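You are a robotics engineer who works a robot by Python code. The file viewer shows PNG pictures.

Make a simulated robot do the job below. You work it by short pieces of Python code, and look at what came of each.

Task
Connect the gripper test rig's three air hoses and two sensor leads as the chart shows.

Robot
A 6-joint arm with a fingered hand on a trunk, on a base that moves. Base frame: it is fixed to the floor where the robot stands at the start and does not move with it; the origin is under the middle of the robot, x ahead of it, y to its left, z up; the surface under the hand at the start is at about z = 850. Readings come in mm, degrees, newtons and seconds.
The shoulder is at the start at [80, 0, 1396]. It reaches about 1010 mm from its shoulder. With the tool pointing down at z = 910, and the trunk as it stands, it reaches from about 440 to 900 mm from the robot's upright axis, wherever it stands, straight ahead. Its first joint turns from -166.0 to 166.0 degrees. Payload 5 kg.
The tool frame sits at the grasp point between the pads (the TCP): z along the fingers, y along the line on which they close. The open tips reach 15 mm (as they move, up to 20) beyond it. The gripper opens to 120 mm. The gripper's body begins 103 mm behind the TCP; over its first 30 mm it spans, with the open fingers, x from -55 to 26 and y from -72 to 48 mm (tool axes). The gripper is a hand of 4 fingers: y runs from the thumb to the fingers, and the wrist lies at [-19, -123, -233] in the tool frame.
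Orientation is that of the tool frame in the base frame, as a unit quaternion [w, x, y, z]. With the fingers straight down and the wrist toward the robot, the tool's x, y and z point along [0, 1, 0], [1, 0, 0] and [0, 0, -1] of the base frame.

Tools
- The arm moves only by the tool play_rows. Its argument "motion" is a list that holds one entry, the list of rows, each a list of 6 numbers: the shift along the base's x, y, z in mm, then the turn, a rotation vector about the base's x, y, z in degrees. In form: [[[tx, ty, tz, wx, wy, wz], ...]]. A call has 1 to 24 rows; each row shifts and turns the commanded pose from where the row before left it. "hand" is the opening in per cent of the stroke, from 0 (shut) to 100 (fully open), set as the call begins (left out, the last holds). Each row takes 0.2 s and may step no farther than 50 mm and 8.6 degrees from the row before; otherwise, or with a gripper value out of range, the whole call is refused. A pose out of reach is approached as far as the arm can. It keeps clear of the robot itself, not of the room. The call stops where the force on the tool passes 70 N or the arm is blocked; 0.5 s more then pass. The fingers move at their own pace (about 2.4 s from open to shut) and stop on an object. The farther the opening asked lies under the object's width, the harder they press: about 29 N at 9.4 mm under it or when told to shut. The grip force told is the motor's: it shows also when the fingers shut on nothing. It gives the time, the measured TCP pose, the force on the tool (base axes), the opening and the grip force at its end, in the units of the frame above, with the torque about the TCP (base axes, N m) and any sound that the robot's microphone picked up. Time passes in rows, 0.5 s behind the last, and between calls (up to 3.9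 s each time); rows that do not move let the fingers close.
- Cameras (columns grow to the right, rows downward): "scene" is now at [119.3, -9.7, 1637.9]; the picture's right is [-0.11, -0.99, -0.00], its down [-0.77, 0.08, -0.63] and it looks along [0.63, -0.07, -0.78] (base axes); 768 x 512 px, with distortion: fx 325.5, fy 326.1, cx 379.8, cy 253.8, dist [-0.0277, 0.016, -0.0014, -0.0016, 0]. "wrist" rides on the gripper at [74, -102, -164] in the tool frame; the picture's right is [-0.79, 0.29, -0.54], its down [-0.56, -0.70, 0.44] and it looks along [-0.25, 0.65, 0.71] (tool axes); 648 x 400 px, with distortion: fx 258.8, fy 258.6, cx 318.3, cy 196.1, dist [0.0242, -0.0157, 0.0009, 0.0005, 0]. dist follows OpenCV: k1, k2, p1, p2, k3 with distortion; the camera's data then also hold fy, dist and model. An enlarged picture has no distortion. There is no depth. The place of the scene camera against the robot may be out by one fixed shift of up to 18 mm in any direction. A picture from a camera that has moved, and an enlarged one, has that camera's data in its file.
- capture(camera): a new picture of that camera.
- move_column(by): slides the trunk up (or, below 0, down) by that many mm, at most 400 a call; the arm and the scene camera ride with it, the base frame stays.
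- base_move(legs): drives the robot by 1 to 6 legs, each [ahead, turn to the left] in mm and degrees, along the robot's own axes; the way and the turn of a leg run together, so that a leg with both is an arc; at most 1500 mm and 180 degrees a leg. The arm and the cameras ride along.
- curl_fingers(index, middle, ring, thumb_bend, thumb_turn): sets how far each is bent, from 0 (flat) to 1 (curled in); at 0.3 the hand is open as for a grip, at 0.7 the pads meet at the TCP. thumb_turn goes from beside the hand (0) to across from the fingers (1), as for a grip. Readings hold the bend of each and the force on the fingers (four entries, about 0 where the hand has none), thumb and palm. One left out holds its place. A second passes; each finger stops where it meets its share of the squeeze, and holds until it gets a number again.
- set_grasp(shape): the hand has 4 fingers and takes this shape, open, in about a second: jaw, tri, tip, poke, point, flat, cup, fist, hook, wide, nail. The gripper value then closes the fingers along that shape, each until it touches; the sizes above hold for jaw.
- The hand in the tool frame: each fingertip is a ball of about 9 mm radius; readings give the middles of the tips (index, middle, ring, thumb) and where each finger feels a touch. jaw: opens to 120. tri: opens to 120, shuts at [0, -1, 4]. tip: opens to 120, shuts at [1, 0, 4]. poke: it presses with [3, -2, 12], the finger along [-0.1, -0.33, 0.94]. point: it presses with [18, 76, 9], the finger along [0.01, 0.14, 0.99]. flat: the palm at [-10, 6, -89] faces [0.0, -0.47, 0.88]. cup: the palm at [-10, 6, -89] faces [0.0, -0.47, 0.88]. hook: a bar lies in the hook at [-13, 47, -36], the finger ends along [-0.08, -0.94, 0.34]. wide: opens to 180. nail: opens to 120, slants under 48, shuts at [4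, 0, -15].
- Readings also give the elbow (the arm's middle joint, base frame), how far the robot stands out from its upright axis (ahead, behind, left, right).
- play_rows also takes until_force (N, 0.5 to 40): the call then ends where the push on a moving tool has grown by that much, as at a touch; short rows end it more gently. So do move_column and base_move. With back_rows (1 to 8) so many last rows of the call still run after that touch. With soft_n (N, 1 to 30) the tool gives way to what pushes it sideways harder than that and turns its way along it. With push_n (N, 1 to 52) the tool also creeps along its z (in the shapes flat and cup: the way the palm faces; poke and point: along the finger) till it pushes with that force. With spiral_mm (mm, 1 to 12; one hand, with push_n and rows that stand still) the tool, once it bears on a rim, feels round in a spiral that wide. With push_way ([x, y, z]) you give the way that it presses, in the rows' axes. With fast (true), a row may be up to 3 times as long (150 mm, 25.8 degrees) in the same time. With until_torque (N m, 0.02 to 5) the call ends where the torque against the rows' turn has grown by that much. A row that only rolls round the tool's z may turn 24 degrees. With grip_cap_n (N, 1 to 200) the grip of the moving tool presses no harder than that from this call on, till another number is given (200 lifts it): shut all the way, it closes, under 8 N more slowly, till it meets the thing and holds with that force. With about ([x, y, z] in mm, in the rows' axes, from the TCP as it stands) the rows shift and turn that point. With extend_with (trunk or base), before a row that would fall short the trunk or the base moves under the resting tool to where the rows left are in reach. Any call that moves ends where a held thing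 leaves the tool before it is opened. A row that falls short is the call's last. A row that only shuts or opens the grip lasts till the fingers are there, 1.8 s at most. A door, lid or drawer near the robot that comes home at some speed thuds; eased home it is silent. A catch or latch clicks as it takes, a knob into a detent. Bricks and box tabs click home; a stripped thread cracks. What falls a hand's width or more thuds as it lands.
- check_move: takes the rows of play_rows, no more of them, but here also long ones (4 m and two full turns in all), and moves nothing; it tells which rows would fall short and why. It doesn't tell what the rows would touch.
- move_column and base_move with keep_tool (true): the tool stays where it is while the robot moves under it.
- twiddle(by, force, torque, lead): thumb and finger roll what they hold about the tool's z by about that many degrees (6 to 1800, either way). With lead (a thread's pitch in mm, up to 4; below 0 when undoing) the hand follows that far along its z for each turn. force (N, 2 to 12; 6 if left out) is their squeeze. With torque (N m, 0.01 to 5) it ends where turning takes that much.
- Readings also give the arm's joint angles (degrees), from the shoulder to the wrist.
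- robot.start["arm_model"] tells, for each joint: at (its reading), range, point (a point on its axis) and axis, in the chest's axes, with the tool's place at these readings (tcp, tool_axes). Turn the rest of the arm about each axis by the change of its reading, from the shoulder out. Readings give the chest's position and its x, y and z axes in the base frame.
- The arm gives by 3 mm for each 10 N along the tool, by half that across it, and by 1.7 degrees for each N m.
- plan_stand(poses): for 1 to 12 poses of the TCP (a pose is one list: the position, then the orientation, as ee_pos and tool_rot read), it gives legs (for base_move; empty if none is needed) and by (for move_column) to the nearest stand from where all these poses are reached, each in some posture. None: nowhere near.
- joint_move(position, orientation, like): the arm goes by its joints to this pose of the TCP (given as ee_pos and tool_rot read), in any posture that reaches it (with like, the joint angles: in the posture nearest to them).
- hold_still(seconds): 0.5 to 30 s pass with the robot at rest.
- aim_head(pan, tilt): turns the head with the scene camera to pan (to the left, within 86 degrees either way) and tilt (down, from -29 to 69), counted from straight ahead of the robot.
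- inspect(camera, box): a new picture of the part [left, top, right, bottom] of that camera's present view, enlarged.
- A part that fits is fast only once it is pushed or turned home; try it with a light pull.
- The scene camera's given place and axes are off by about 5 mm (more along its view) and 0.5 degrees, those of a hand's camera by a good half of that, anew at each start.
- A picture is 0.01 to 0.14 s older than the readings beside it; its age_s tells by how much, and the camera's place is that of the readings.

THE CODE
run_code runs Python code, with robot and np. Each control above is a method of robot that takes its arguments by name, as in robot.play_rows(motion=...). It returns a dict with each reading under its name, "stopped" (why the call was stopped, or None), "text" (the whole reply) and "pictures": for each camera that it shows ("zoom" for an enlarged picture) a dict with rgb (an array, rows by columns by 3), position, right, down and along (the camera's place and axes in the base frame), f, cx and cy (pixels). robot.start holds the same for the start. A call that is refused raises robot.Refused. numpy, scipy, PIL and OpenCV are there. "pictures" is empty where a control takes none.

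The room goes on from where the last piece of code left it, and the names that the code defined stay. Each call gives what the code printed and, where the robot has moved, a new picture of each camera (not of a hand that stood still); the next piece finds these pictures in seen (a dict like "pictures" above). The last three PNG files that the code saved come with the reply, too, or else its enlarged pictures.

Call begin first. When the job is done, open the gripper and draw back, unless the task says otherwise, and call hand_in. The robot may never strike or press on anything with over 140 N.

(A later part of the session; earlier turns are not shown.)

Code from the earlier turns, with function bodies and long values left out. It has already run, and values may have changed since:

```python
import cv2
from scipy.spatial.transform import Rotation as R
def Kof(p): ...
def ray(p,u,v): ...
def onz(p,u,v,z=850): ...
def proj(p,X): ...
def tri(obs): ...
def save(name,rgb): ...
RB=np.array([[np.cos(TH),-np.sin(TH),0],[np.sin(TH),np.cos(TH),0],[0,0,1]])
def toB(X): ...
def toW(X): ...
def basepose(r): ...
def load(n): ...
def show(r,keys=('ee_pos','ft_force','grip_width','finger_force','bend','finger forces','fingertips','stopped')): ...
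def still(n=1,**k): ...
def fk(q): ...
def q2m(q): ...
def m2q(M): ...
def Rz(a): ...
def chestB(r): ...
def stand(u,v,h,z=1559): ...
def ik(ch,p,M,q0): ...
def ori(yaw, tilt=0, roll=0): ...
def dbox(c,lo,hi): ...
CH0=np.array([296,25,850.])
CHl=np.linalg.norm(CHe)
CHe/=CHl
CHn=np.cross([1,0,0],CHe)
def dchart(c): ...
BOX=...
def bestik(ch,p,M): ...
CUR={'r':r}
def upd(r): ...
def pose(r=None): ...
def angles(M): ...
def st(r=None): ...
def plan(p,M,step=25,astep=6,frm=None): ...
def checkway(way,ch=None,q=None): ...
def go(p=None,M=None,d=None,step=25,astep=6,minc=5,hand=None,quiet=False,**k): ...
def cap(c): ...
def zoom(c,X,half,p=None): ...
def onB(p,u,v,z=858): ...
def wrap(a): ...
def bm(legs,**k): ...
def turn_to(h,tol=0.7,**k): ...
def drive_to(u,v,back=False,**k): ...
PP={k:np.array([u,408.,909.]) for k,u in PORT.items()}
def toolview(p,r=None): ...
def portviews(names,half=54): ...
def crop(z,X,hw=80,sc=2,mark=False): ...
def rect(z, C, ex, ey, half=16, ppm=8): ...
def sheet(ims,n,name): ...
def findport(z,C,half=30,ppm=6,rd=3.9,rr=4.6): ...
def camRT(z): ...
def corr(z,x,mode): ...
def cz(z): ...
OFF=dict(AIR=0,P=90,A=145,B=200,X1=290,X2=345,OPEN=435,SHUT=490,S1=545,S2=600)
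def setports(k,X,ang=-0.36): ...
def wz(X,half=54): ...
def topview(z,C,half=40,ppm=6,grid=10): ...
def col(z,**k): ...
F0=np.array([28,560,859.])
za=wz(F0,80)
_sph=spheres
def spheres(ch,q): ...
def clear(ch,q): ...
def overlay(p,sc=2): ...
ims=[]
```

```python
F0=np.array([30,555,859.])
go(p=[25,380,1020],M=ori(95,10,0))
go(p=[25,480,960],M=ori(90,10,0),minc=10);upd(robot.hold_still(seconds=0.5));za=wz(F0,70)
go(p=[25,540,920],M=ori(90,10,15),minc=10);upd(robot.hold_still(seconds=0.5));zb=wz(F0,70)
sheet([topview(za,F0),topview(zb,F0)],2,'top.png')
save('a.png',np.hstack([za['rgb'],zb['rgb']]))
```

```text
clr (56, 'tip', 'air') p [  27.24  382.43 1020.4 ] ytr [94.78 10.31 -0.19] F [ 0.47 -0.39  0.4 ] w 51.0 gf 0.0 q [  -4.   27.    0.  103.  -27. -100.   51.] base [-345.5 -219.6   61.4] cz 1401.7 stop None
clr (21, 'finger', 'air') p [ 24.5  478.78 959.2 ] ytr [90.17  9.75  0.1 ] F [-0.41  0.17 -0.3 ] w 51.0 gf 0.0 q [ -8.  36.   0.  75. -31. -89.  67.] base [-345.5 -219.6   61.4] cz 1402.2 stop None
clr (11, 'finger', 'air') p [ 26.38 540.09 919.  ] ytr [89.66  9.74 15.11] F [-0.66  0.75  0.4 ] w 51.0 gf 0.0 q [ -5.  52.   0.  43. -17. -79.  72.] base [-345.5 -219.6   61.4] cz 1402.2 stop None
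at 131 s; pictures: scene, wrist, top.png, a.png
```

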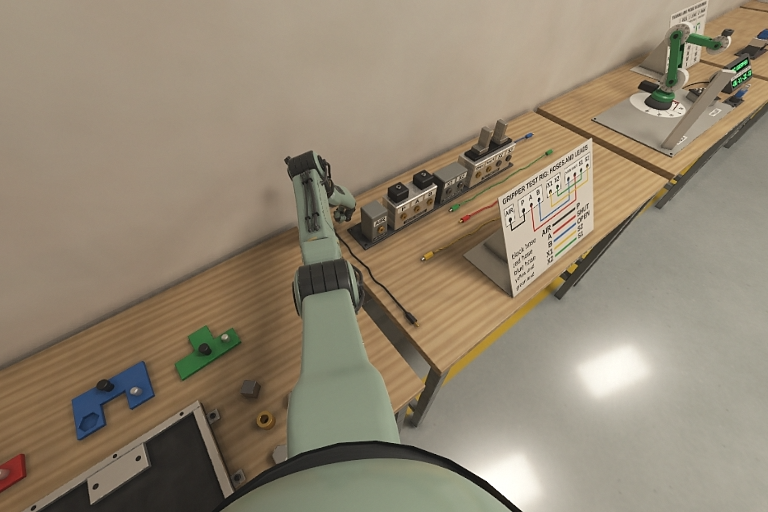

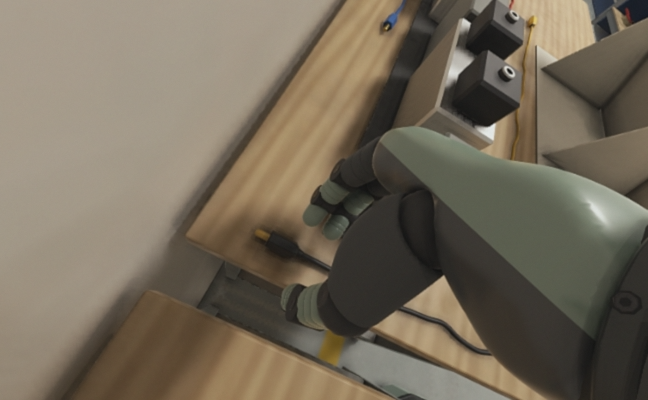

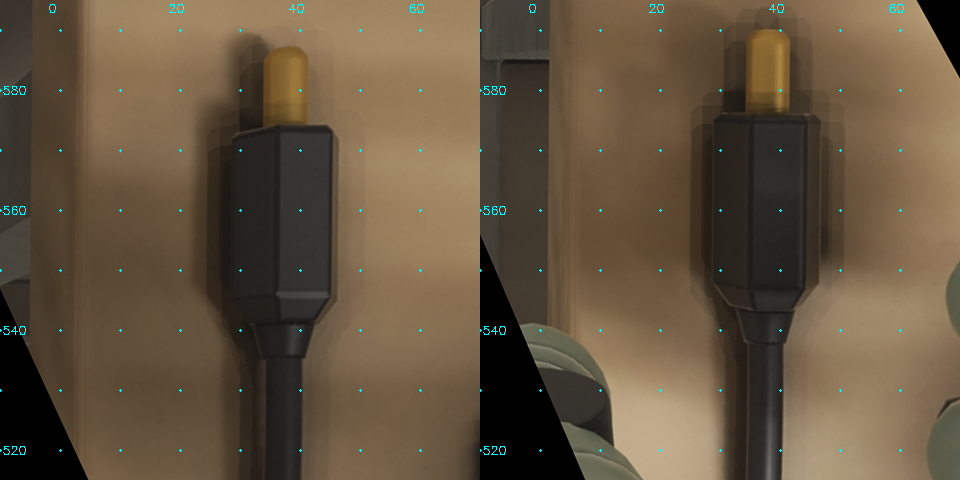

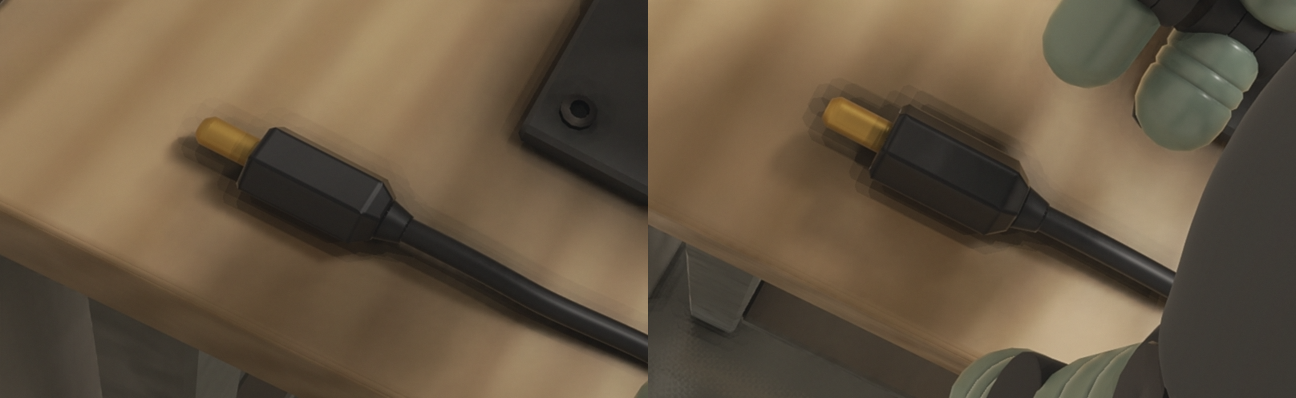

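```python
print('corner',onB(cz(seen['wrist']),186,237,850),onB(cz(seen['wrist']),150,290,850))
BOX['wall']=([-3000,650,0],[4000,900,3000])
def goto(p,M,tol=0.7,n=3,**k):
    k.setdefault('quiet',True)
    go(p=p,M=M,**k)
    for i in range(n):
        p0,M0=pose()
        if np.linalg.norm(p0-p)<tol and np.degrees(R.from_matrix(M@M0.T).magnitude())<0.5: break
        go(p=p,M=M,**k)
    st()
def dirv(yaw): return np.array([np.cos(np.radians(yaw)),np.sin(np.radians(yaw)),0])
def hold(s=0.5): return upd(robot.hold_still(seconds=s))
def grip(h,n=4,**k):
    r=upd(still(n,hand=h,**k));print('w',r['grip_width'],'gf',r['finger_force'],'ff',r['finger forces'],'tips',np.array(r['fingertips'])[[0,1,3]].tolist(),'F',np.array(r['ft_force'])@RB,r['stopped']);return r
grip(30)
front=np.array([37.8,575.0,0]);yaw=89.3
G=front-17.3*dirv(yaw)
goto(G+[0,0,890],ori(yaw,3,-3),minc=3)
hold();za=wz([G[0],G[1],859],54)
sheet([topview(za,np.array([G[0],G[1],858.]))],1,'top.png');print(G)
```

```text
corner [  6.68 643.73 850.  ] [-43.54 643.63 850.  ]
w 36.1 gf 0.2 ff [0.1, 0.1, 0.0, 0.0, 0.0, 0.1] tips [[10.5, 26.4, 4.7], [-10.4, 27.4, 3.4], [0.1, -28.7, 3.2]] F [-0.17  0.65  0.2 ] None
Traceback (most recent call last):
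  File "code27", line 19, in <module>
    goto(G+[0,0,890],ori(yaw,3,-3),minc=3)
    ~~~~^^^^^^^^^^^^^^^^^^^^^^^^^^^^^^^^^^
  File "code27", line 6, in goto
    go(p=p,M=M,**k)
    ~~^^^^^^^^^^^^^
  File "code14", line 48, in go
    if w[0]<minc or e>1.5 or j>40: raise RuntimeError(f'not moved: clearance {w} ikerr {e} jump {j} q {q.round()}')
                                   ^^^^^^^^^^^^^^^^^^^^^^^^^^^^^^^^^^^^^^^^^^^^^^^^^^^^^^^^^^^^^^^^^^^^^^^^^^^^^^^^
RuntimeError: not moved: clearance (15, 'cam', 'wall') ikerr 7.9 jump 17 q [-11.  62.   0.  12. -42. -63.  90.]
at 133 s; pictures: scene, wrist
```

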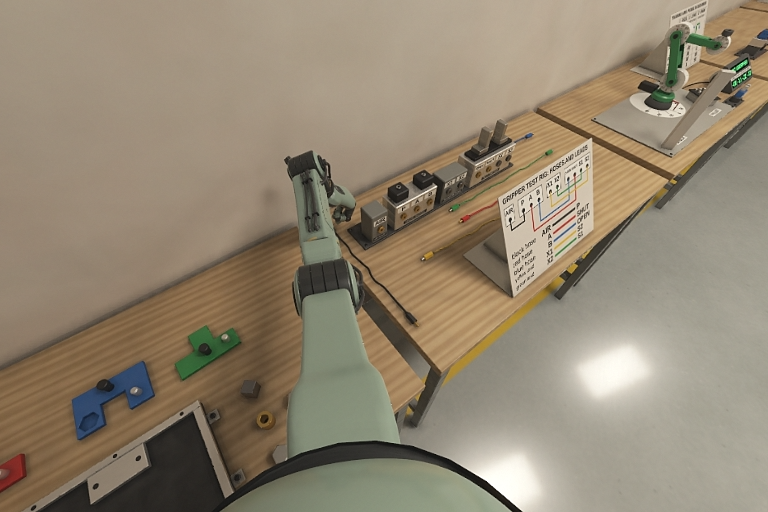

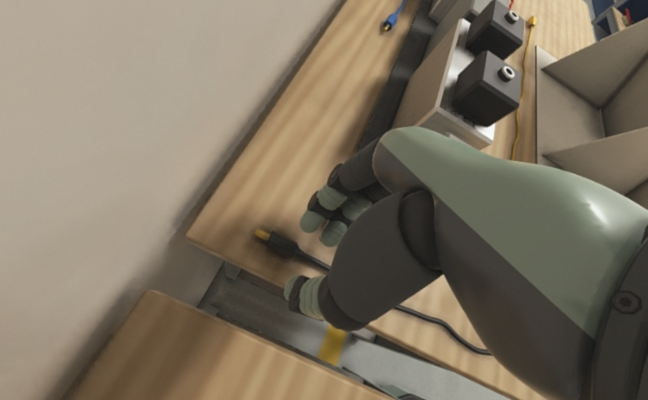

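```python
BOX['nb']=([-1250,0,800],[-100,650,900])
ch=chestB(CUR['r'])
for z in (1320,1280,1240):
    c=(ch[0]*[1,1,0]+[0,0,z],ch[1])
    for p,M in [pose(),(G+[0,0,864],ori(yaw,3,-3)),(G+[0,0,1000],ori(yaw,3,-3))]:
        q,e=ik(c,p,M,CUR['r']['joint angles']);print(z,q.round(),round(e,1),clear(c,q))
col(1290,keep_tool=True)
goto(G+[0,0,890],ori(yaw,3,-3),minc=3)
hold();za=wz([G[0],G[1],859],54)
sheet([topview(za,np.array([G[0],G[1],858.]))],1,'top.png');print(G)
```

```text
1320 [ -5.  53.   0.  54. -17. -90.  68.] 0.0 (19, 'palm', 'air')
1320 [-11.  59.   0.  29. -39. -75.  81.] 0.0 (6, 'cam', 'wall')
1320 [-11.  60.   0.  49. -37. -92.  67.] 0.0 (6, 'cam', 'wall')
1280 [ -5.  55.   0.  57. -17. -95.  67.] 0.0 (19, 'palm', 'air')
1280 [-11.  58.   0.  38. -38. -82.  75.] 0.0 (6, 'cam', 'wall')
1280 [-11.  62.   0.  51. -37. -96.  65.] 0.0 (6, 'cam', 'wall')
1240 [ -5.  57.   0.  59. -17. -99.  66.] 0.0 (19, 'palm', 'air')
1240 [-11.  58.   0.  44. -37. -86.  72.] 0.0 (6, 'cam', 'wall')
1240 [-11.  65.   0.  52. -38. -99.  62.] 0.0 (6, 'cam', 'wall')
p [ 26.32 540.31 921.  ] ytr [89.77  9.86 15.05] F [-0.07  0.08  0.1 ] w 36.1 gf 0.0 q [ -5.  54.   0.  56. -17. -94.  68.] base [-345.5 -219.6   61.4] cz 1292.1 stop None
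p [ 37.83 555.7  891.7 ] ytr [89.18  2.95 -2.95] F [0.93 0.15 0.6 ] w 36.1 gf 0.0 q [-12.  58.   0.  40. -38. -84.  74.] base [-345.5 -219.6   61.4] cz 1292.2 stop None
[ 37.59 557.7    0.  ]
at 138 s; pictures: scene, wrist, top.png
```

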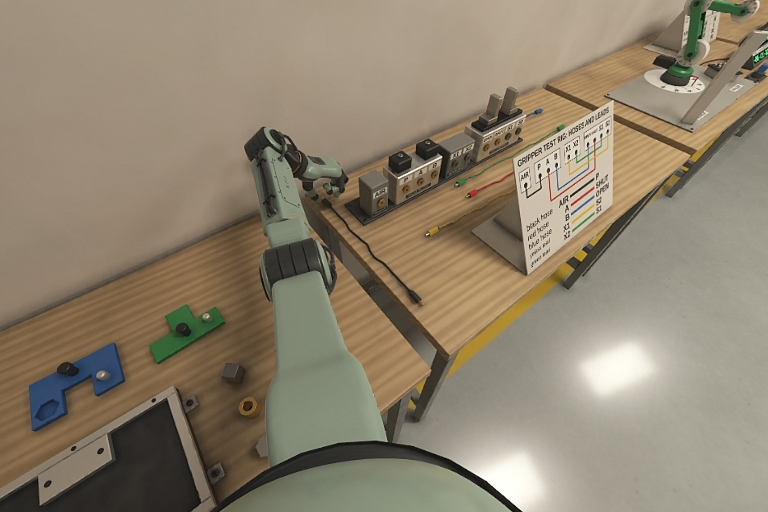

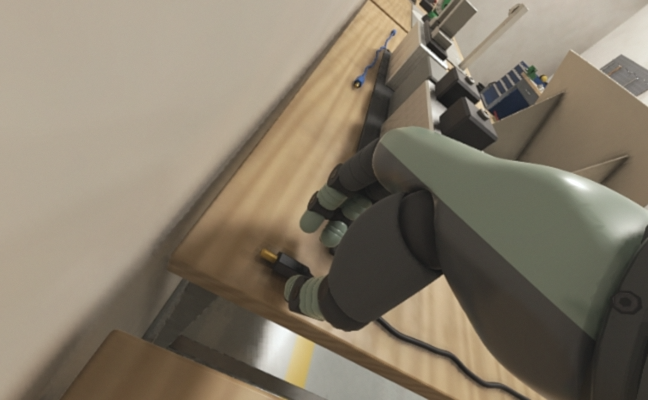

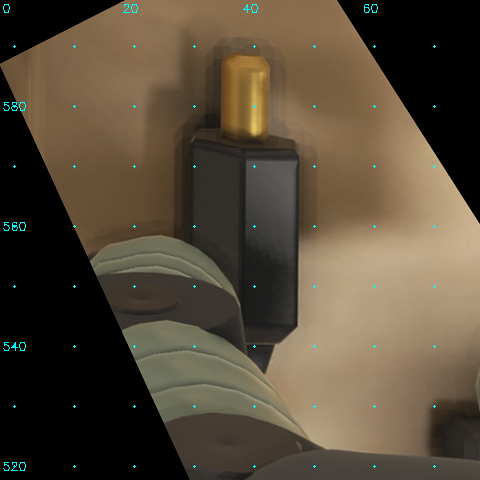

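```python
go(d=[0.3,1.3,-17],step=8,minc=3)
r=go(d=[0,0,-16],step=2,minc=3,until_force=3)
print(r['finger forces'],r.get('touch'))
a=wz(pose()[0]+[0,10,0],54)['rgb']
save('a.png',a)
```

```text
clr (6, 'cam', 'wall') p [ 38.27 555.96 873.7 ] ytr [89.18  2.95 -2.95] F [-0.07  0.08  1.3 ] w 36.1 gf 0.1 q [-12.  58.   0.  37. -38. -81.  76.] base [-345.5 -219.6   61.4] cz 1292.2 stop None
clr (7, 'cam', 'wall') p [ 37.67 558.62 866.  ] ytr [89.18  2.9  -2.79] F [0.08 0.07 1.  ] w 36.4 gf 0.1 q [-12.  58.   0.  35. -38. -80.  77.] base [-345.5 -219.6   61.4] cz 1292.1 stop stopped in row 7: the force on the tool changed by as much as was asked; the commanded pose now lies on the row's line, as far along as the tool got
[0.0, 0.1, 0.0, 0.1, 0.6, 0.1] [None, None, None, [3.5, -31.5, 15.4]]
at 141 s; pictures: scene, wrist, a.png
```

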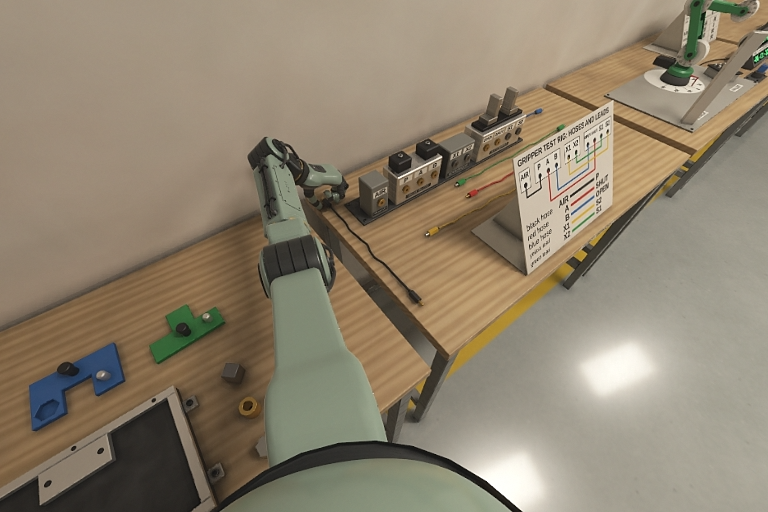

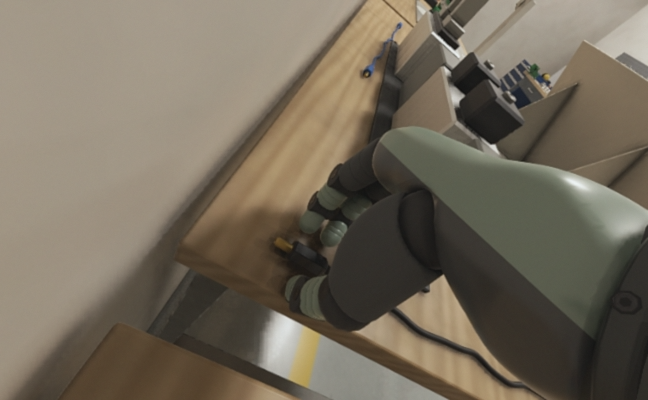

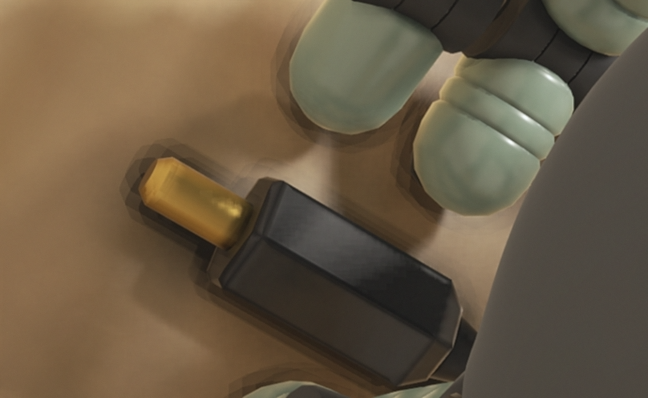

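```python
go(p=[38,556.8,872],M=ori(yaw,2,3),step=8,minc=0)
r=go(d=[0,0,-14],step=1.5,minc=0,until_force=4)
print(r['finger forces'],r.get('touch'))
r=grip(0,8,grip_cap_n=12);print(r.get('touch'));st()
a=wz(pose()[0]+[0,10,0],54)['rgb']
save('a.png',a)
```

```text
clr (4, 'cam', 'wall') p [ 37.48 555.8  872.4 ] ytr [89.06  2.33  2.98] F [-0.17 -0.41 -0.2 ] w 34.6 gf 0.1 q [-10.  61.   0.  32. -32. -81.  74.] base [-345.5 -219.6   61.4] cz 1292.1 stop None
clr (5, 'cam', 'wall') p [ 38.56 555.94 866.4 ] ytr [89.31  2.24  2.77] F [-0.49 -0.96  1.4 ] w 36.7 gf 0.1 q [-10.  61.   0.  32. -32. -80.  75.] base [-345.5 -219.6   61.4] cz 1292.1 stop stopped in row 8: the force on the tool changed by as much as was asked; the commanded pose now lies on the row's line, as far along as the tool got
[0.0, 1.9, 0.0, 0.0, 0.0, 0.0] [None, [-17.6, 24.6, 15.3], None, None]
w 10.5 gf 5.0 ff [2.3, 1.9, 0.1, 0.0, 5.1, 0.0] tips [[12.6, 10.1, 5.3], [-10.3, 11.5, 4.6], [0.0, -18.9, 3.5]] F [-0.97 -0.72  2.1 ] None
[[10.7, 4.5, 9.2], [-7.5, 5.3, 8.3], None, [0.5, -12.1, 6.2]]
p [ 38.47 555.73 866.3 ] ytr [89.04  1.81  2.96] F [-0.97 -0.72  2.1 ] w 10.5 gf 5.0 q [-10.  61.   0.  31. -32. -80.  75.] base [-345.5 -219.6   61.4] cz 1292.2 stop None
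at 147 s; pictures: scene, wrist, a.png
```

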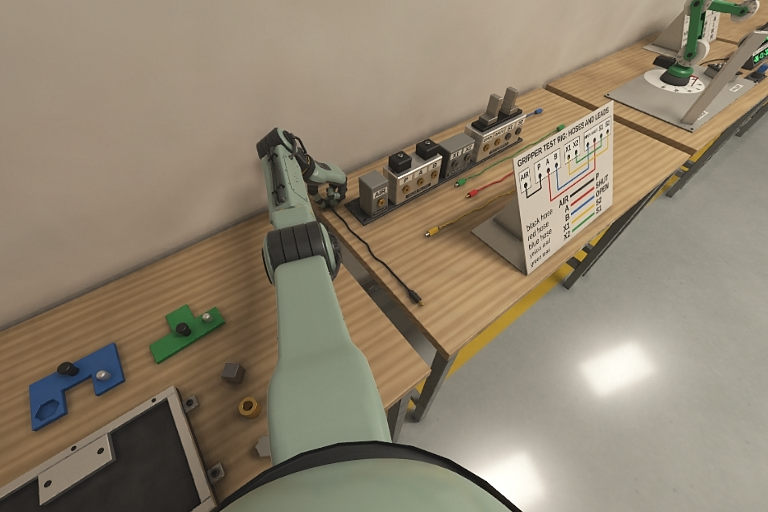

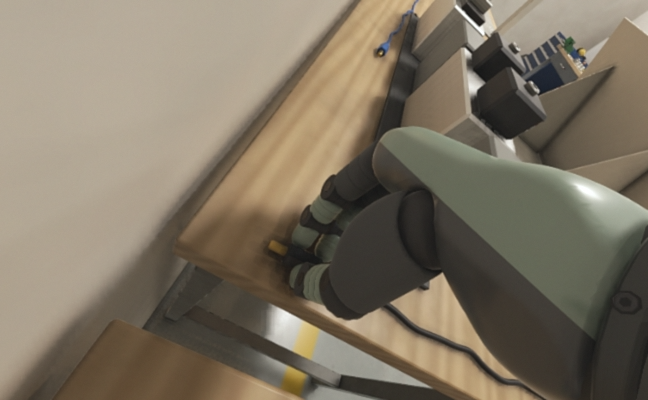

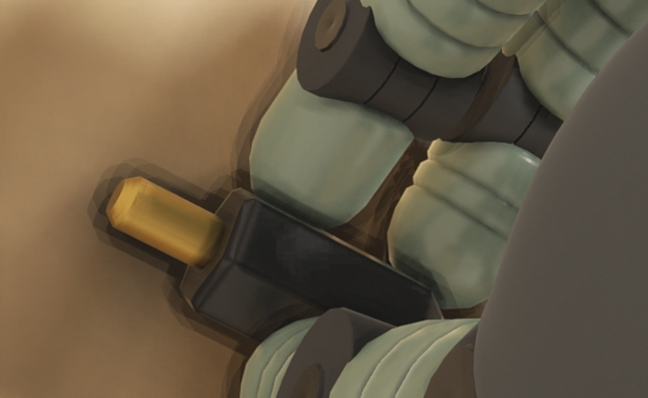

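```python
r=grip(0,5,grip_cap_n=200);print(r.get('touch'));st()
a=wz(pose()[0]+[0,10,0],54)['rgb']
r=go(d=[0,-6,40],step=8,minc=0);print(r['finger forces'],r.get('touch'))
b=wz(pose()[0]+[0,10,0],54)['rgb']
save('a.png',np.hstack([a,b]))
```

```text
w 10.5 gf 4.8 ff [2.5, 2.0, 0.0, 0.1, 5.1, 0.1] tips [[12.6, 10.1, 5.3], [-10.3, 11.5, 4.6], [0.0, -18.9, 3.5]] F [-0.78 -1.08  1.6 ] None
[[11.3, 4.2, 9.1], [-6.9, 6.6, 8.4], None, [0.2, -11.3, 7.0]]
p [ 38.47 555.73 866.3 ] ytr [89.04  1.81  2.96] F [-0.78 -1.08  1.6 ] w 10.5 gf 4.8 q [-10.  61.   0.  31. -32. -80.  75.] base [-345.5 -219.6   61.4] cz 1292.2 stop None
clr (5, 'cam', 'wall') p [ 37.49 549.56 904.9 ] ytr [89.15  1.97  3.01] F [ 0.85 -1.12  0.  ] w 1.8 gf 14.5 q [-10.  59.   0.  42. -32. -88.  70.] base [-345.5 -219.6   61.4] cz 1292.2 stop None
[0.0, 0.0, 0.0, 0.0, 0.1, 0.0] None
at 149 s; pictures: scene, wrist, a.png
```

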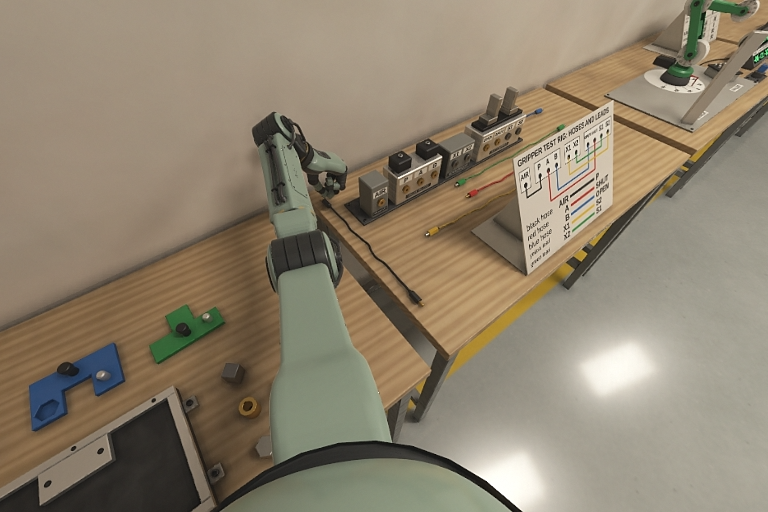

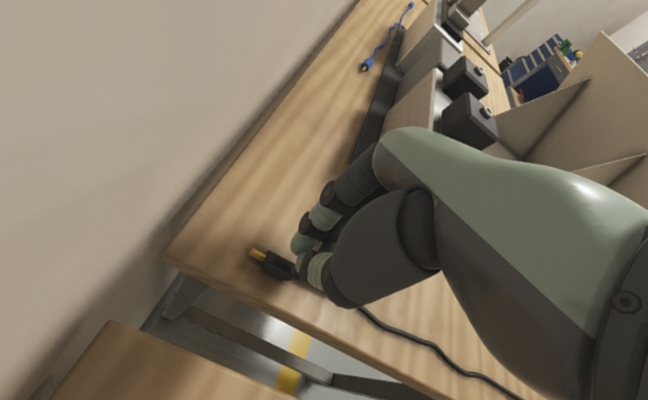

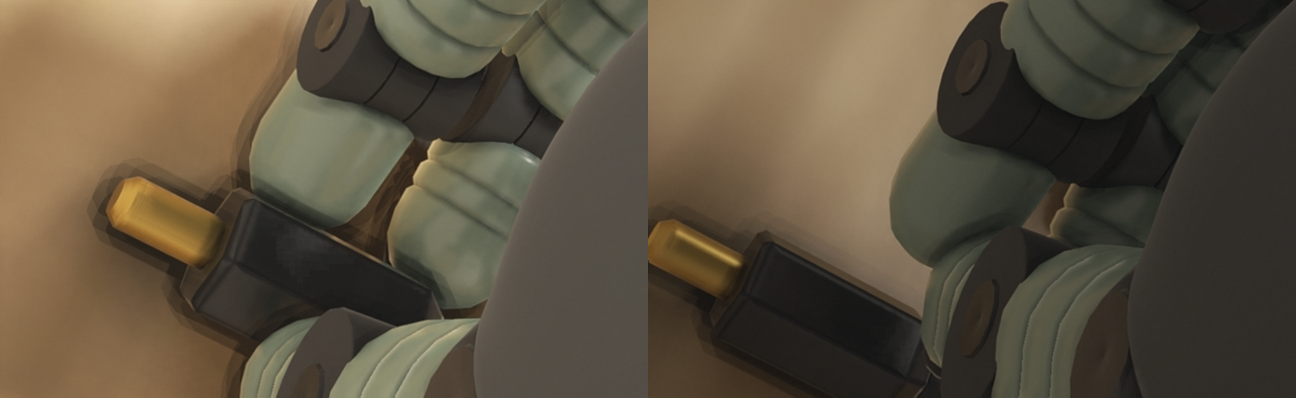

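```python
go(p=[25,540,935],M=ori(90,5,0),minc=0)
r=upd(robot.set_grasp(shape='nail'));print(r['text'][-200:])
grip(27,8)
go(p=[35,552,880],M=ori(90,3,0),minc=0)
hold();za=wz([38,560,859],54)
sheet([topview(za,np.array([38,560,858.]))],1,'top.png')
```

```text
clr (21, 'cam', 'wall') p [ 37.64 549.69 904.8 ] ytr [89.05  1.96  3.01] F [0.58 0.24 0.  ] w 0.0 gf 21.3 q [-10.  59.   0.  42. -32. -88.  70.] base [-345.5 -219.6   61.4] cz 1291.0 stop stopped in row 1: the held thing left the tool; the commanded pose is now the measured one
Traceback (most recent call last):
  File "code32", line 2, in <module>
    go(p=[25,540,935],M=ori(90,5,0),minc=0)
    ~~^^^^^^^^^^^^^^^^^^^^^^^^^^^^^^^^^^^^^
  File "code14", line 54, in go
    if r['stopped'] and 'until_force' not in k: raise RuntimeError(r['text'])
                                                ^^^^^^^^^^^^^^^^^^^^^^^^^^^^^
RuntimeError: time_s: 150.0
ee_pos: [826.4, 142.8, 904.8]
tool_rot: [-0.031, 0.914, 0.405, 0.005]
ft_force: [0.6, -0.2, 0.0]
wrist_torque: [-0.02, -0.02, 0.02]
grip_width: 0.0
finger_force: 21.3
shape: tri
bend: [0.71, 0.72, 1.0, 0.69, 1.0]
finger forces: [0.0, 0.0, 0.1, 0.1, 0.0, 0.1]
fingertips: [[10.7, 1.5, 4.4], [-13.0, 2.5, 2.4], [-32.8, -5.6, -74.5], [0.1, -5.6, 1.0]]
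joint angles: [-9.5, 59.3, 0.0, 41.7, -31.5, -87.8, 69.9]
elbow: [432.0, 25.9, 1118.1]
joints allow a turn about the tool's z of: [10.0, -120.0]
trunk travel left (down, up): [-571.0, 269.0]
robot x, y, heading: [31.4, -183.7, 20.2]
stands out: [904.0, 296.0, 338.0, 338.0]
chest position: [33.2, -182.0, 1291.0]
chest axes: [[0.9392, 0.3434, -0.0007], [-0.3434, 0.9392, 0.0001], [0.0007, 0.0001, 1.0]]
head pan, tilt: [-8.1, 51.9]
stops so far: 1, the hardest at 76 N
stopped in row 1: the held thing left the tool; the commanded pose is now the measured one
at 150 s; pictures: scene, wrist
```

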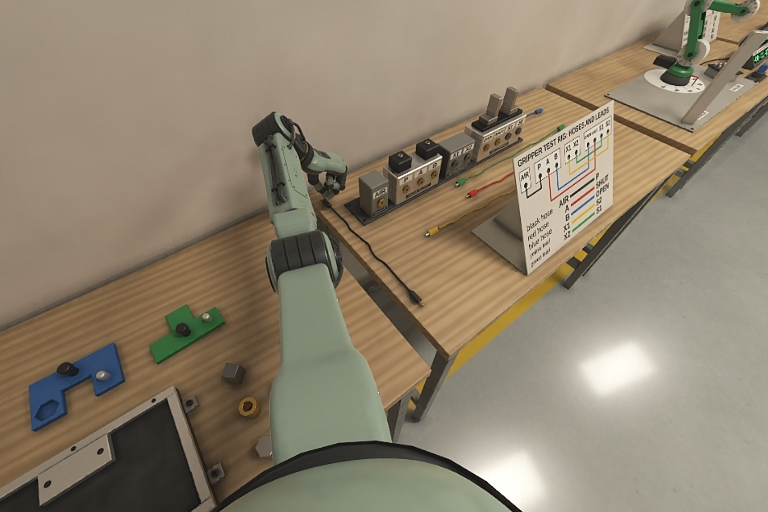

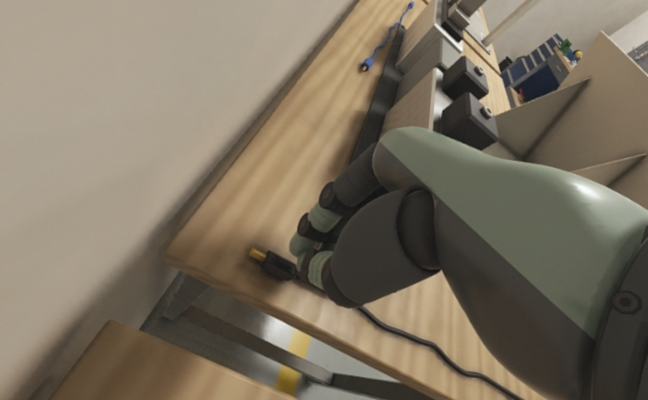

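```python
grip(30,5)
go(p=[20,545,950],M=ori(90,5,0),minc=0)
r=upd(robot.set_grasp(shape='nail'));print(r['text'][-200:])
grip(27,8)
go(p=[35,550,880],M=ori(90,3,0),minc=0)
hold();za=wz([38,560,859],54)
sheet([topview(za,np.array([38,560,858.]))],1,'top.png')
```

```text
w 35.2 gf 0.1 ff [0.0, 0.1, 0.0, 0.0, 0.0, 0.1] tips [[10.9, 26.6, 4.7], [-10.6, 27.3, 5.3], [0.8, -28.6, 4.1]] F [-0.12 -0.77  0.5 ] None
clr (18, 'cam', 'wall') p [ 18.02 546.6  950.4 ] ytr [90.18  5.02  0.23] F [0.86 0.08 0.1 ] w 35.2 gf 0.1 q [-11.  55.   0.  58. -34. -94.  66.] base [-345.5 -219.6   61.4] cz 1290.4 stop None
, 338.0]
chest position: [32.8, -182.4, 1290.5]
chest axes: [[0.9392, 0.3434, -0.0001], [-0.3434, 0.9392, 0.0], [0.0001, 0.0001, 1.0]]
head pan, tilt: [-8.1, 51.9]
stops so far: 1, the hardest at 76 N
w 32.4 gf 0.0 ff [0.0, 0.0, 0.1, 0.0, 0.1, 0.1] tips [[4.1, 24.9, -15.2], [-12.1, -4.3, -54.9], [2.7, -26.1, -16.6]] F [ 0.67 -0.61 -0.4 ] None
clr (15, 'cam', 'wall') p [ 38.23 549.94 878.8 ] ytr [90.12  3.23 -0.09] F [-0.4   0.45 -0.8 ] w 32.4 gf 0.1 q [-10.  56.   0.  43. -34. -84.  72.] base [-345.5 -219.6   61.4] cz 1290.5 stop None
at 159 s; pictures: scene, wrist, top.png
```

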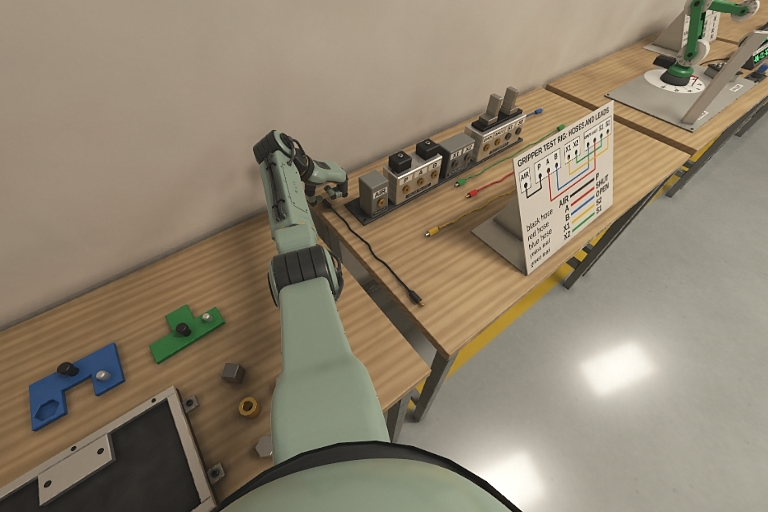

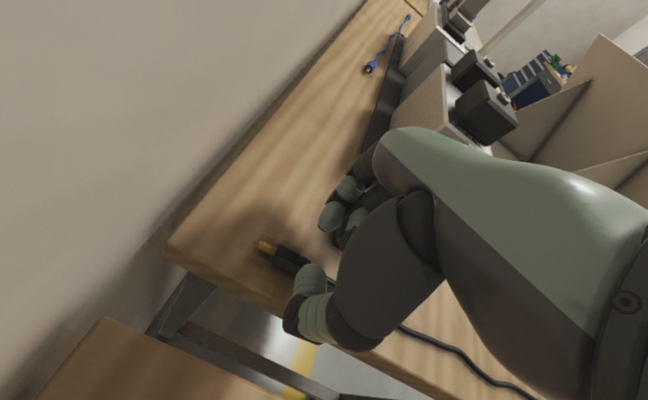

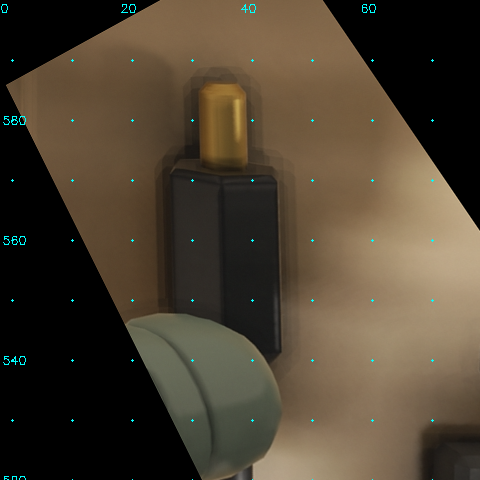

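```python
go(p=[36,554.5,856],M=ori(91,3,0),minc=0,step=10)
r=go(d=[0,0,-20],step=1.5,minc=-12,until_force=3)
print(r['finger forces'],r.get('touch'))
a=wz(pose()[0]+[0,10,14],54)['rgb']
save('a.png',a)
```

```text
clr (12, 'cam', 'wall') p [ 36.58 553.94 860.  ] ytr [90.54  2.76  0.25] F [-0.18  0.51  0.  ] w 32.4 gf 0.0 q [-10.  57.   0.  37. -34. -80.  74.] base [-345.5 -219.6   61.4] cz 1290.5 stop None
clr (11, 'cam', 'wall') p [ 36.75 553.29 843.7 ] ytr [90.49  2.97  0.15] F [-0.44 -0.25  0.7 ] w 33.5 gf 0.0 q [-10.  58.   0.  34. -35. -78.  75.] base [-345.5 -219.6   61.4] cz 1290.4 stop stopped in row 13: the force on the tool changed by as much as was asked; the commanded pose now lies on the row's line, as far along as the tool got
[0.9, 0.0, 0.0, 0.0, 0.1, 0.0] [[8.3, 20.3, -5.7], None, None, None]
at 164 s; pictures: scene, wrist, a.png
```

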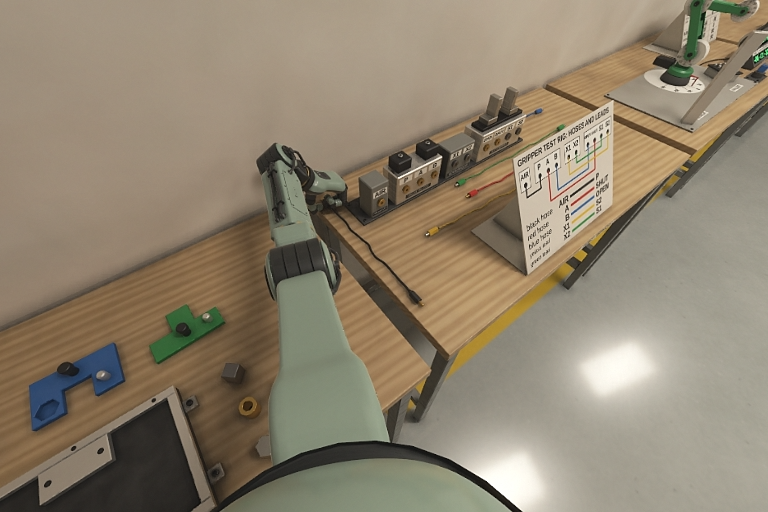

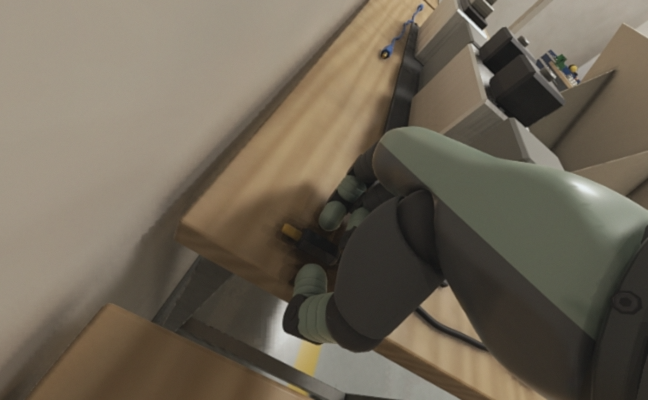

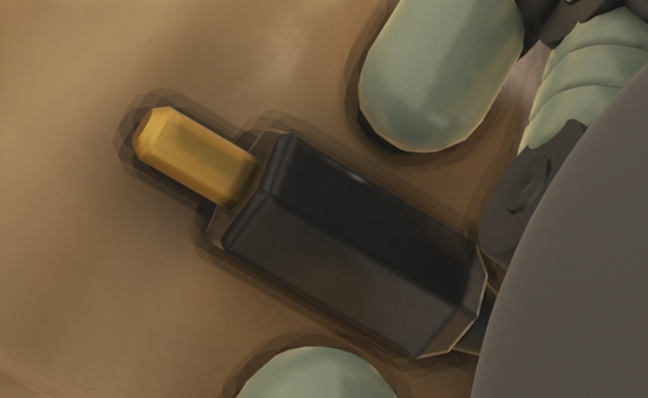

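```python
upd(still(3,push_n=3));st()
r=grip(0,8,grip_cap_n=5,push_n=3);print(r.get('touch'));st()
a=wz(pose()[0]+[0,10,14],54)['rgb']
r=grip(0,5,grip_cap_n=15);print(r.get('touch'));st()
b=wz(pose()[0]+[0,10,14],54)['rgb']
save('a.png',np.hstack([a,b]))
```

```text
p [ 36.7  553.65 844.2 ] ytr [90.64  3.03 -0.01] F [ 1.21 -0.93  3.6 ] w 32.8 gf 0.0 q [-10.  58.   0.  34. -35. -78.  76.] base [-345.5 -219.6   61.4] cz 1289.7 stop None
w 14.3 gf 4.8 ff [5.2, 0.0, 0.1, 0.1, 3.9, 0.1] tips [[5.5, 13.2, -15.7], [-11.7, -4.3, -67.5], [2.1, -18.4, -17.4]] F [-0.39 -0.47  3.2 ] None
[[5.0, 10.6, -11.8], None, None, [2.6, -10.8, -14.3]]
p [ 36.13 553.55 843.3 ] ytr [90.49  2.97  0.15] F [-0.39 -0.47  3.2 ] w 14.3 gf 4.8 q [-10.  58.   0.  34. -35. -78.  76.] base [-345.5 -219.6   61.4] cz 1289.7 stop None
w 12.0 gf 15.3 ff [13.6, 0.1, 0.0, 0.1, 12.8, 0.0] tips [[4.5, 13.1, -15.1], [-12.5, -2.7, -69.4], [3.8, -17.3, -17.5]] F [-0.26 -0.76  4.4 ] None
[[5.0, 8.5, -13.9], None, None, [2.7, -10.8, -13.6]]
p [ 35.98 553.42 843.4 ] ytr [90.54  3.07  0.1 ] F [-0.26 -0.76  4.4 ] w 12.0 gf 15.3 q [-10.  58.   0.  34. -35. -78.  76.] base [-345.5 -219.6   61.4] cz 1289.7 stop None
at 169 s; pictures: scene, wrist, a.png
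```

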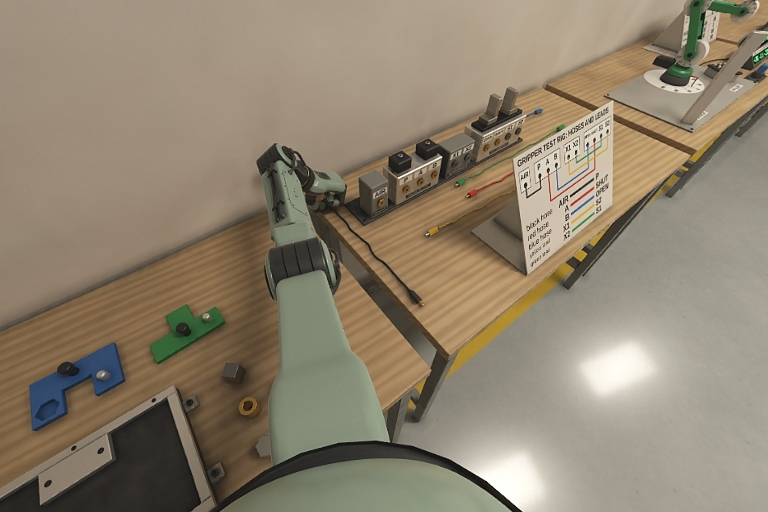

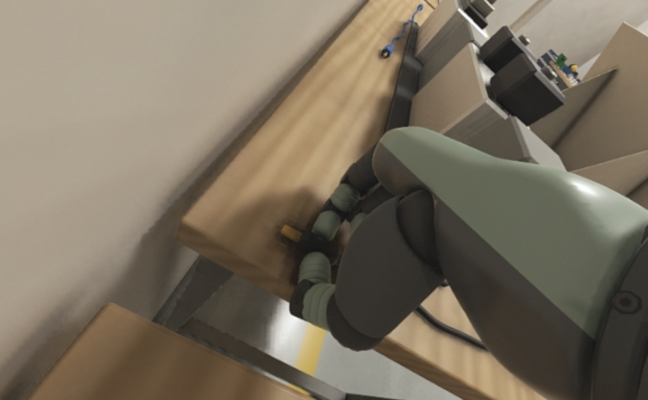

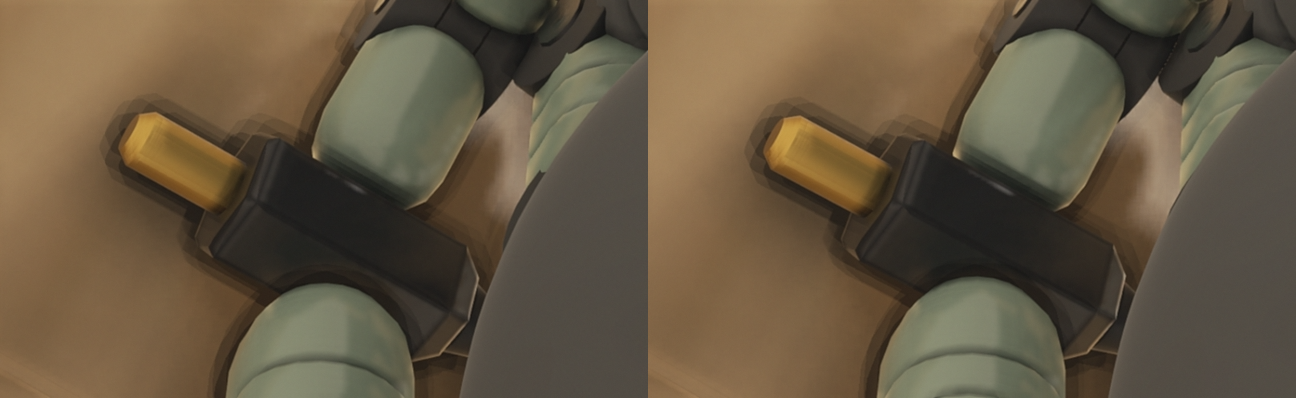

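```python
r=go(d=[0,0,16],step=4,minc=-12);print(r['finger forces'],r.get('touch'))
r=go(d=[0,-6,30],step=8,minc=-12);print(r['finger forces'],r.get('touch'))
def held(): 
    p,M=pose();return p+M@np.array([16,-1,-14.])
a=wz(held(),54)['rgb']
r=grip(0,5,grip_cap_n=25);print(r.get('touch'))
b=wz(held(),54)['rgb']
save('a.png',np.hstack([a,b]))
```

```text
clr (12, 'cam', 'wall') p [ 36.43 554.87 858.5 ] ytr [90.54  3.02  0.25] F [ 0.25  0.62 -0.4 ] w 11.1 gf 14.9 q [-10.  58.   0.  36. -34. -80.  74.] base [-345.5 -219.6   61.4] cz 1292.2 stop None
[11.5, 0.0, 0.0, 0.1, 10.3, 0.1] [[4.8, 7.3, -14.4], None, None, [2.5, -11.8, -14.2]]
clr (12, 'cam', 'wall') p [ 36.44 548.64 887.1 ] ytr [90.54  2.87  0.2 ] F [0.03 0.42 0.5 ] w 11.1 gf 14.7 q [-10.  56.   0.  45. -34. -85.  70.] base [-345.5 -219.6   61.4] cz 1292.2 stop None
[11.5, 0.1, 0.0, 0.0, 10.3, 0.1] [[5.0, 6.4, -13.8], None, None, [2.5, -10.6, -13.5]]
w 8.7 gf 24.9 ff [20.3, 0.0, 0.0, 0.1, 20.8, 0.1] tips [[6.6, 11.5, -13.8], [-12.7, -2.8, -70.1], [2.3, -16.5, -16.4]] F [ 0.08 -0.86  0.  ] None
[[6.1, 6.7, -12.7], None, None, [4.3, -10.1, -13.8]]
at 173 s; pictures: scene, wrist, a.png
```

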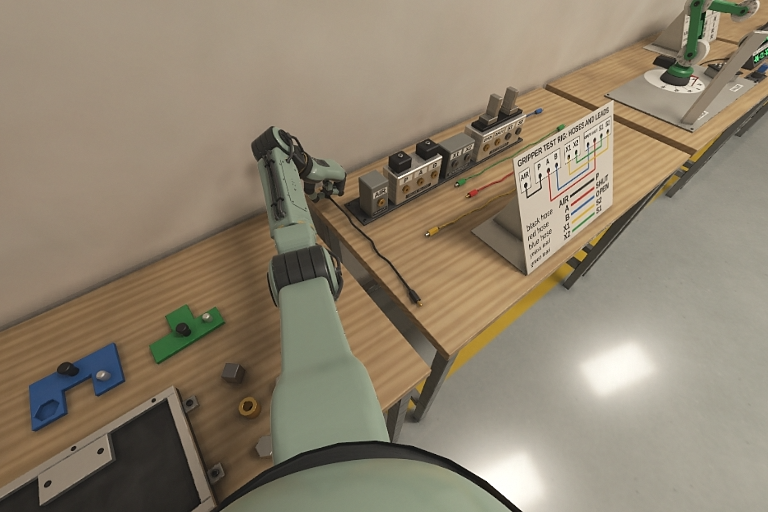

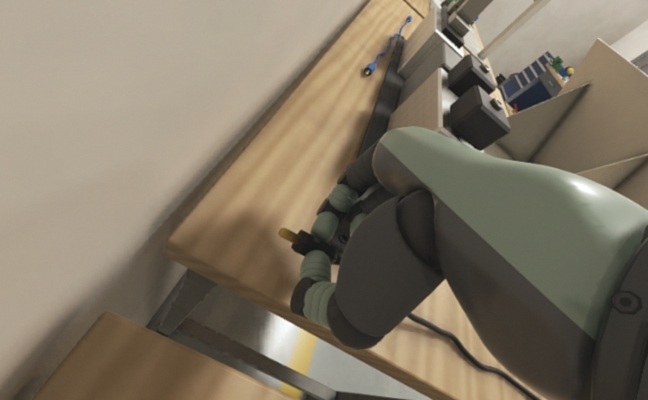

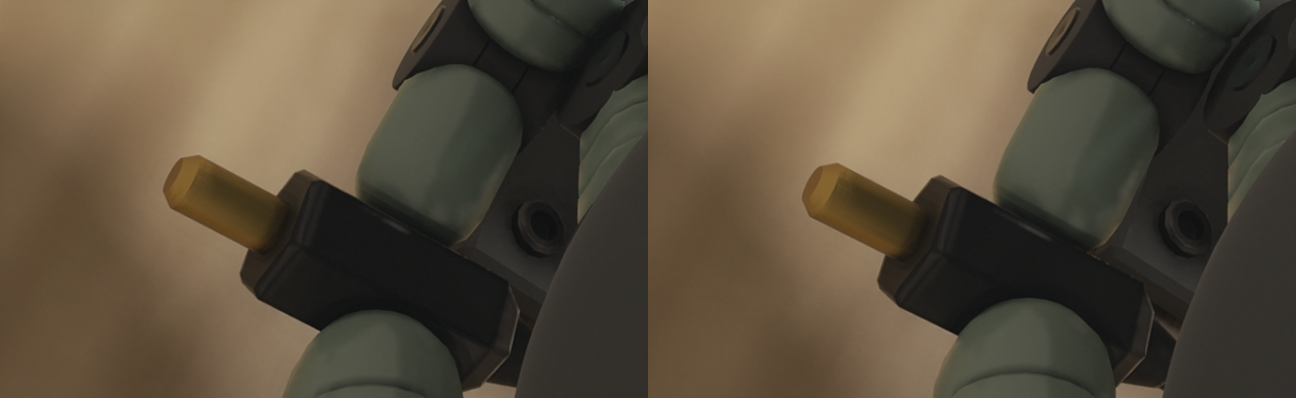

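```python
go(p=[36,520,960],minc=0,step=15)
go(p=[60,480,1020],minc=5,step=15)
col(1450,keep_tool=True)
go(p=[150,390,1010],M=ori(90,3,0),minc=5,step=15)
go(p=[222,345,950],minc=5,step=15)
print(CUR['r']['finger forces'],CUR['r'].get('touch'))
save('a.png',wz(held(),54)['rgb'])
```

```text
clr (21, 'cam', 'wall') p [ 35.94 518.69 960.7 ] ytr [90.54  2.87  0.2 ] F [ 0.35 -0.09  0.4 ] w 7.3 gf 24.7 q [-10.  53.   0.  63. -34. -98.  61.] base [-345.5 -219.6   61.4] cz 1292.2 stop None
clr (38, 'finger', 'air') p [  60.17  480.23 1018.2 ] ytr [90.64  3.02  0.25] F [ 0.24  0.48 -0.7 ] w 7.3 gf 25.0 q [  -6.   53.    0.   74.  -34. -105.   52.] base [-345.5 -219.6   61.4] cz 1292.1 stop None
p [  60.55  480.56 1019.  ] ytr [90.64  2.82  0.09] F [-0.25 -0.62  0.9 ] w 7.5 gf 25.1 q [ -6.  44.   0.  65. -32. -90.  63.] base [-345.5 -219.6   61.4] cz 1446.6 stop None
clr (44, 'tip', 'air') p [ 151.01  389.37 1010.4 ] ytr [90.02  2.72 -0.1 ] F [ 0.18  0.56 -0.2 ] w 6.9 gf 24.8 q [  5.  38.   0.  75. -29. -88.  52.] base [-345.5 -219.6   61.4] cz 1446.5 stop None
clr (42, 'finger', 'sol') p [220.96 345.61 950.6 ] ytr [90.27  2.83 -0.16] F [ 0.23  0.2  -0.3 ] w 7.1 gf 25.0 q [ 12.  37.   0.  66. -26. -76.  50.] base [-345.5 -219.6   61.4] cz 1446.5 stop None
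[23.7, 0.1, 0.0, 0.1, 23.8, 0.0] [[1.5, 4.8, -9.2], None, None, [2.7, -8.8, -11.7]]
at 184 s; pictures: scene, wrist, a.png
```

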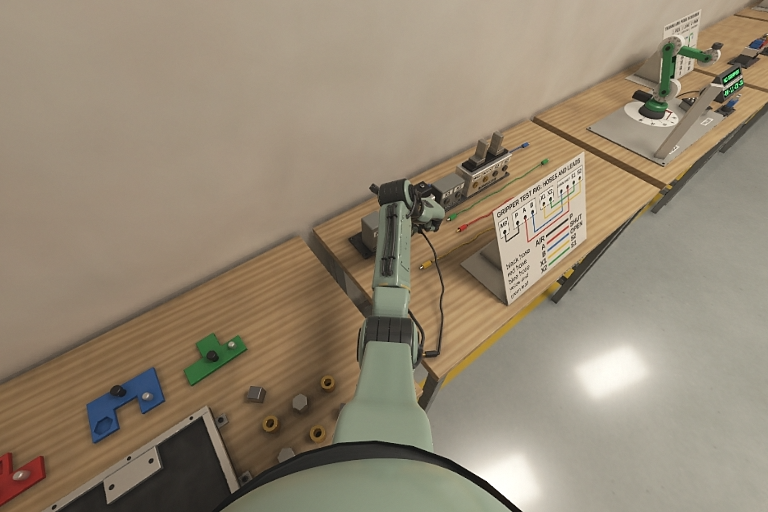

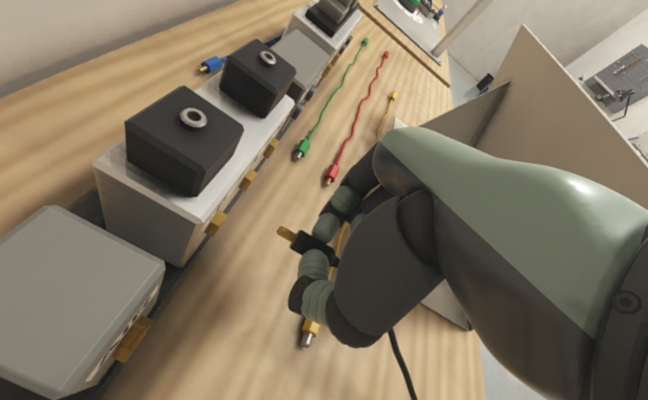

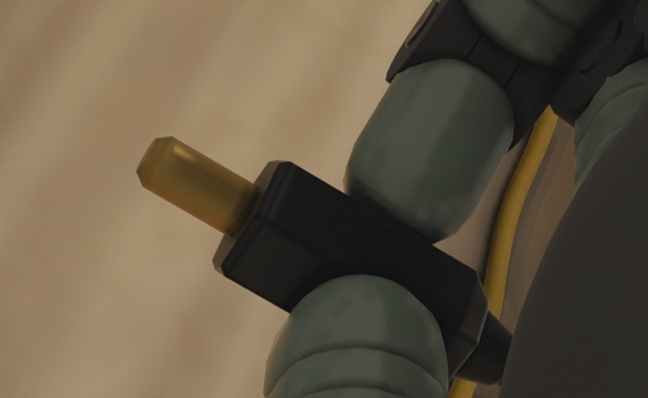

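```python
r=hold();print(r['grip_width'],r['finger forces'],r.get('touch'),r['fingertips'])
zs=zoom('scene',held(),64);zw=wz(held(),54)
zn=robot.inspect(camera='scene',box=[340,260,520,380])['pictures']['zoom']
save('a.png',zs['rgb']);save('b.png',zn['rgb']);save('c.png',zw['rgb'])
```

```text
7.1 [23.7, 0.1, 0.0, 0.0, 23.8, 0.0] [[0.5, 4.4, -8.5], None, None, [2.6, -8.7, -11.5]] [[4.2, 11.3, -13.9], [-12.7, -2.8, -70.1], [-33.0, -5.0, -77.7], [4.2, -16.2, -15.7]]
at 184 s; pictures: scene, wrist, a.png, b.png, c.png
```

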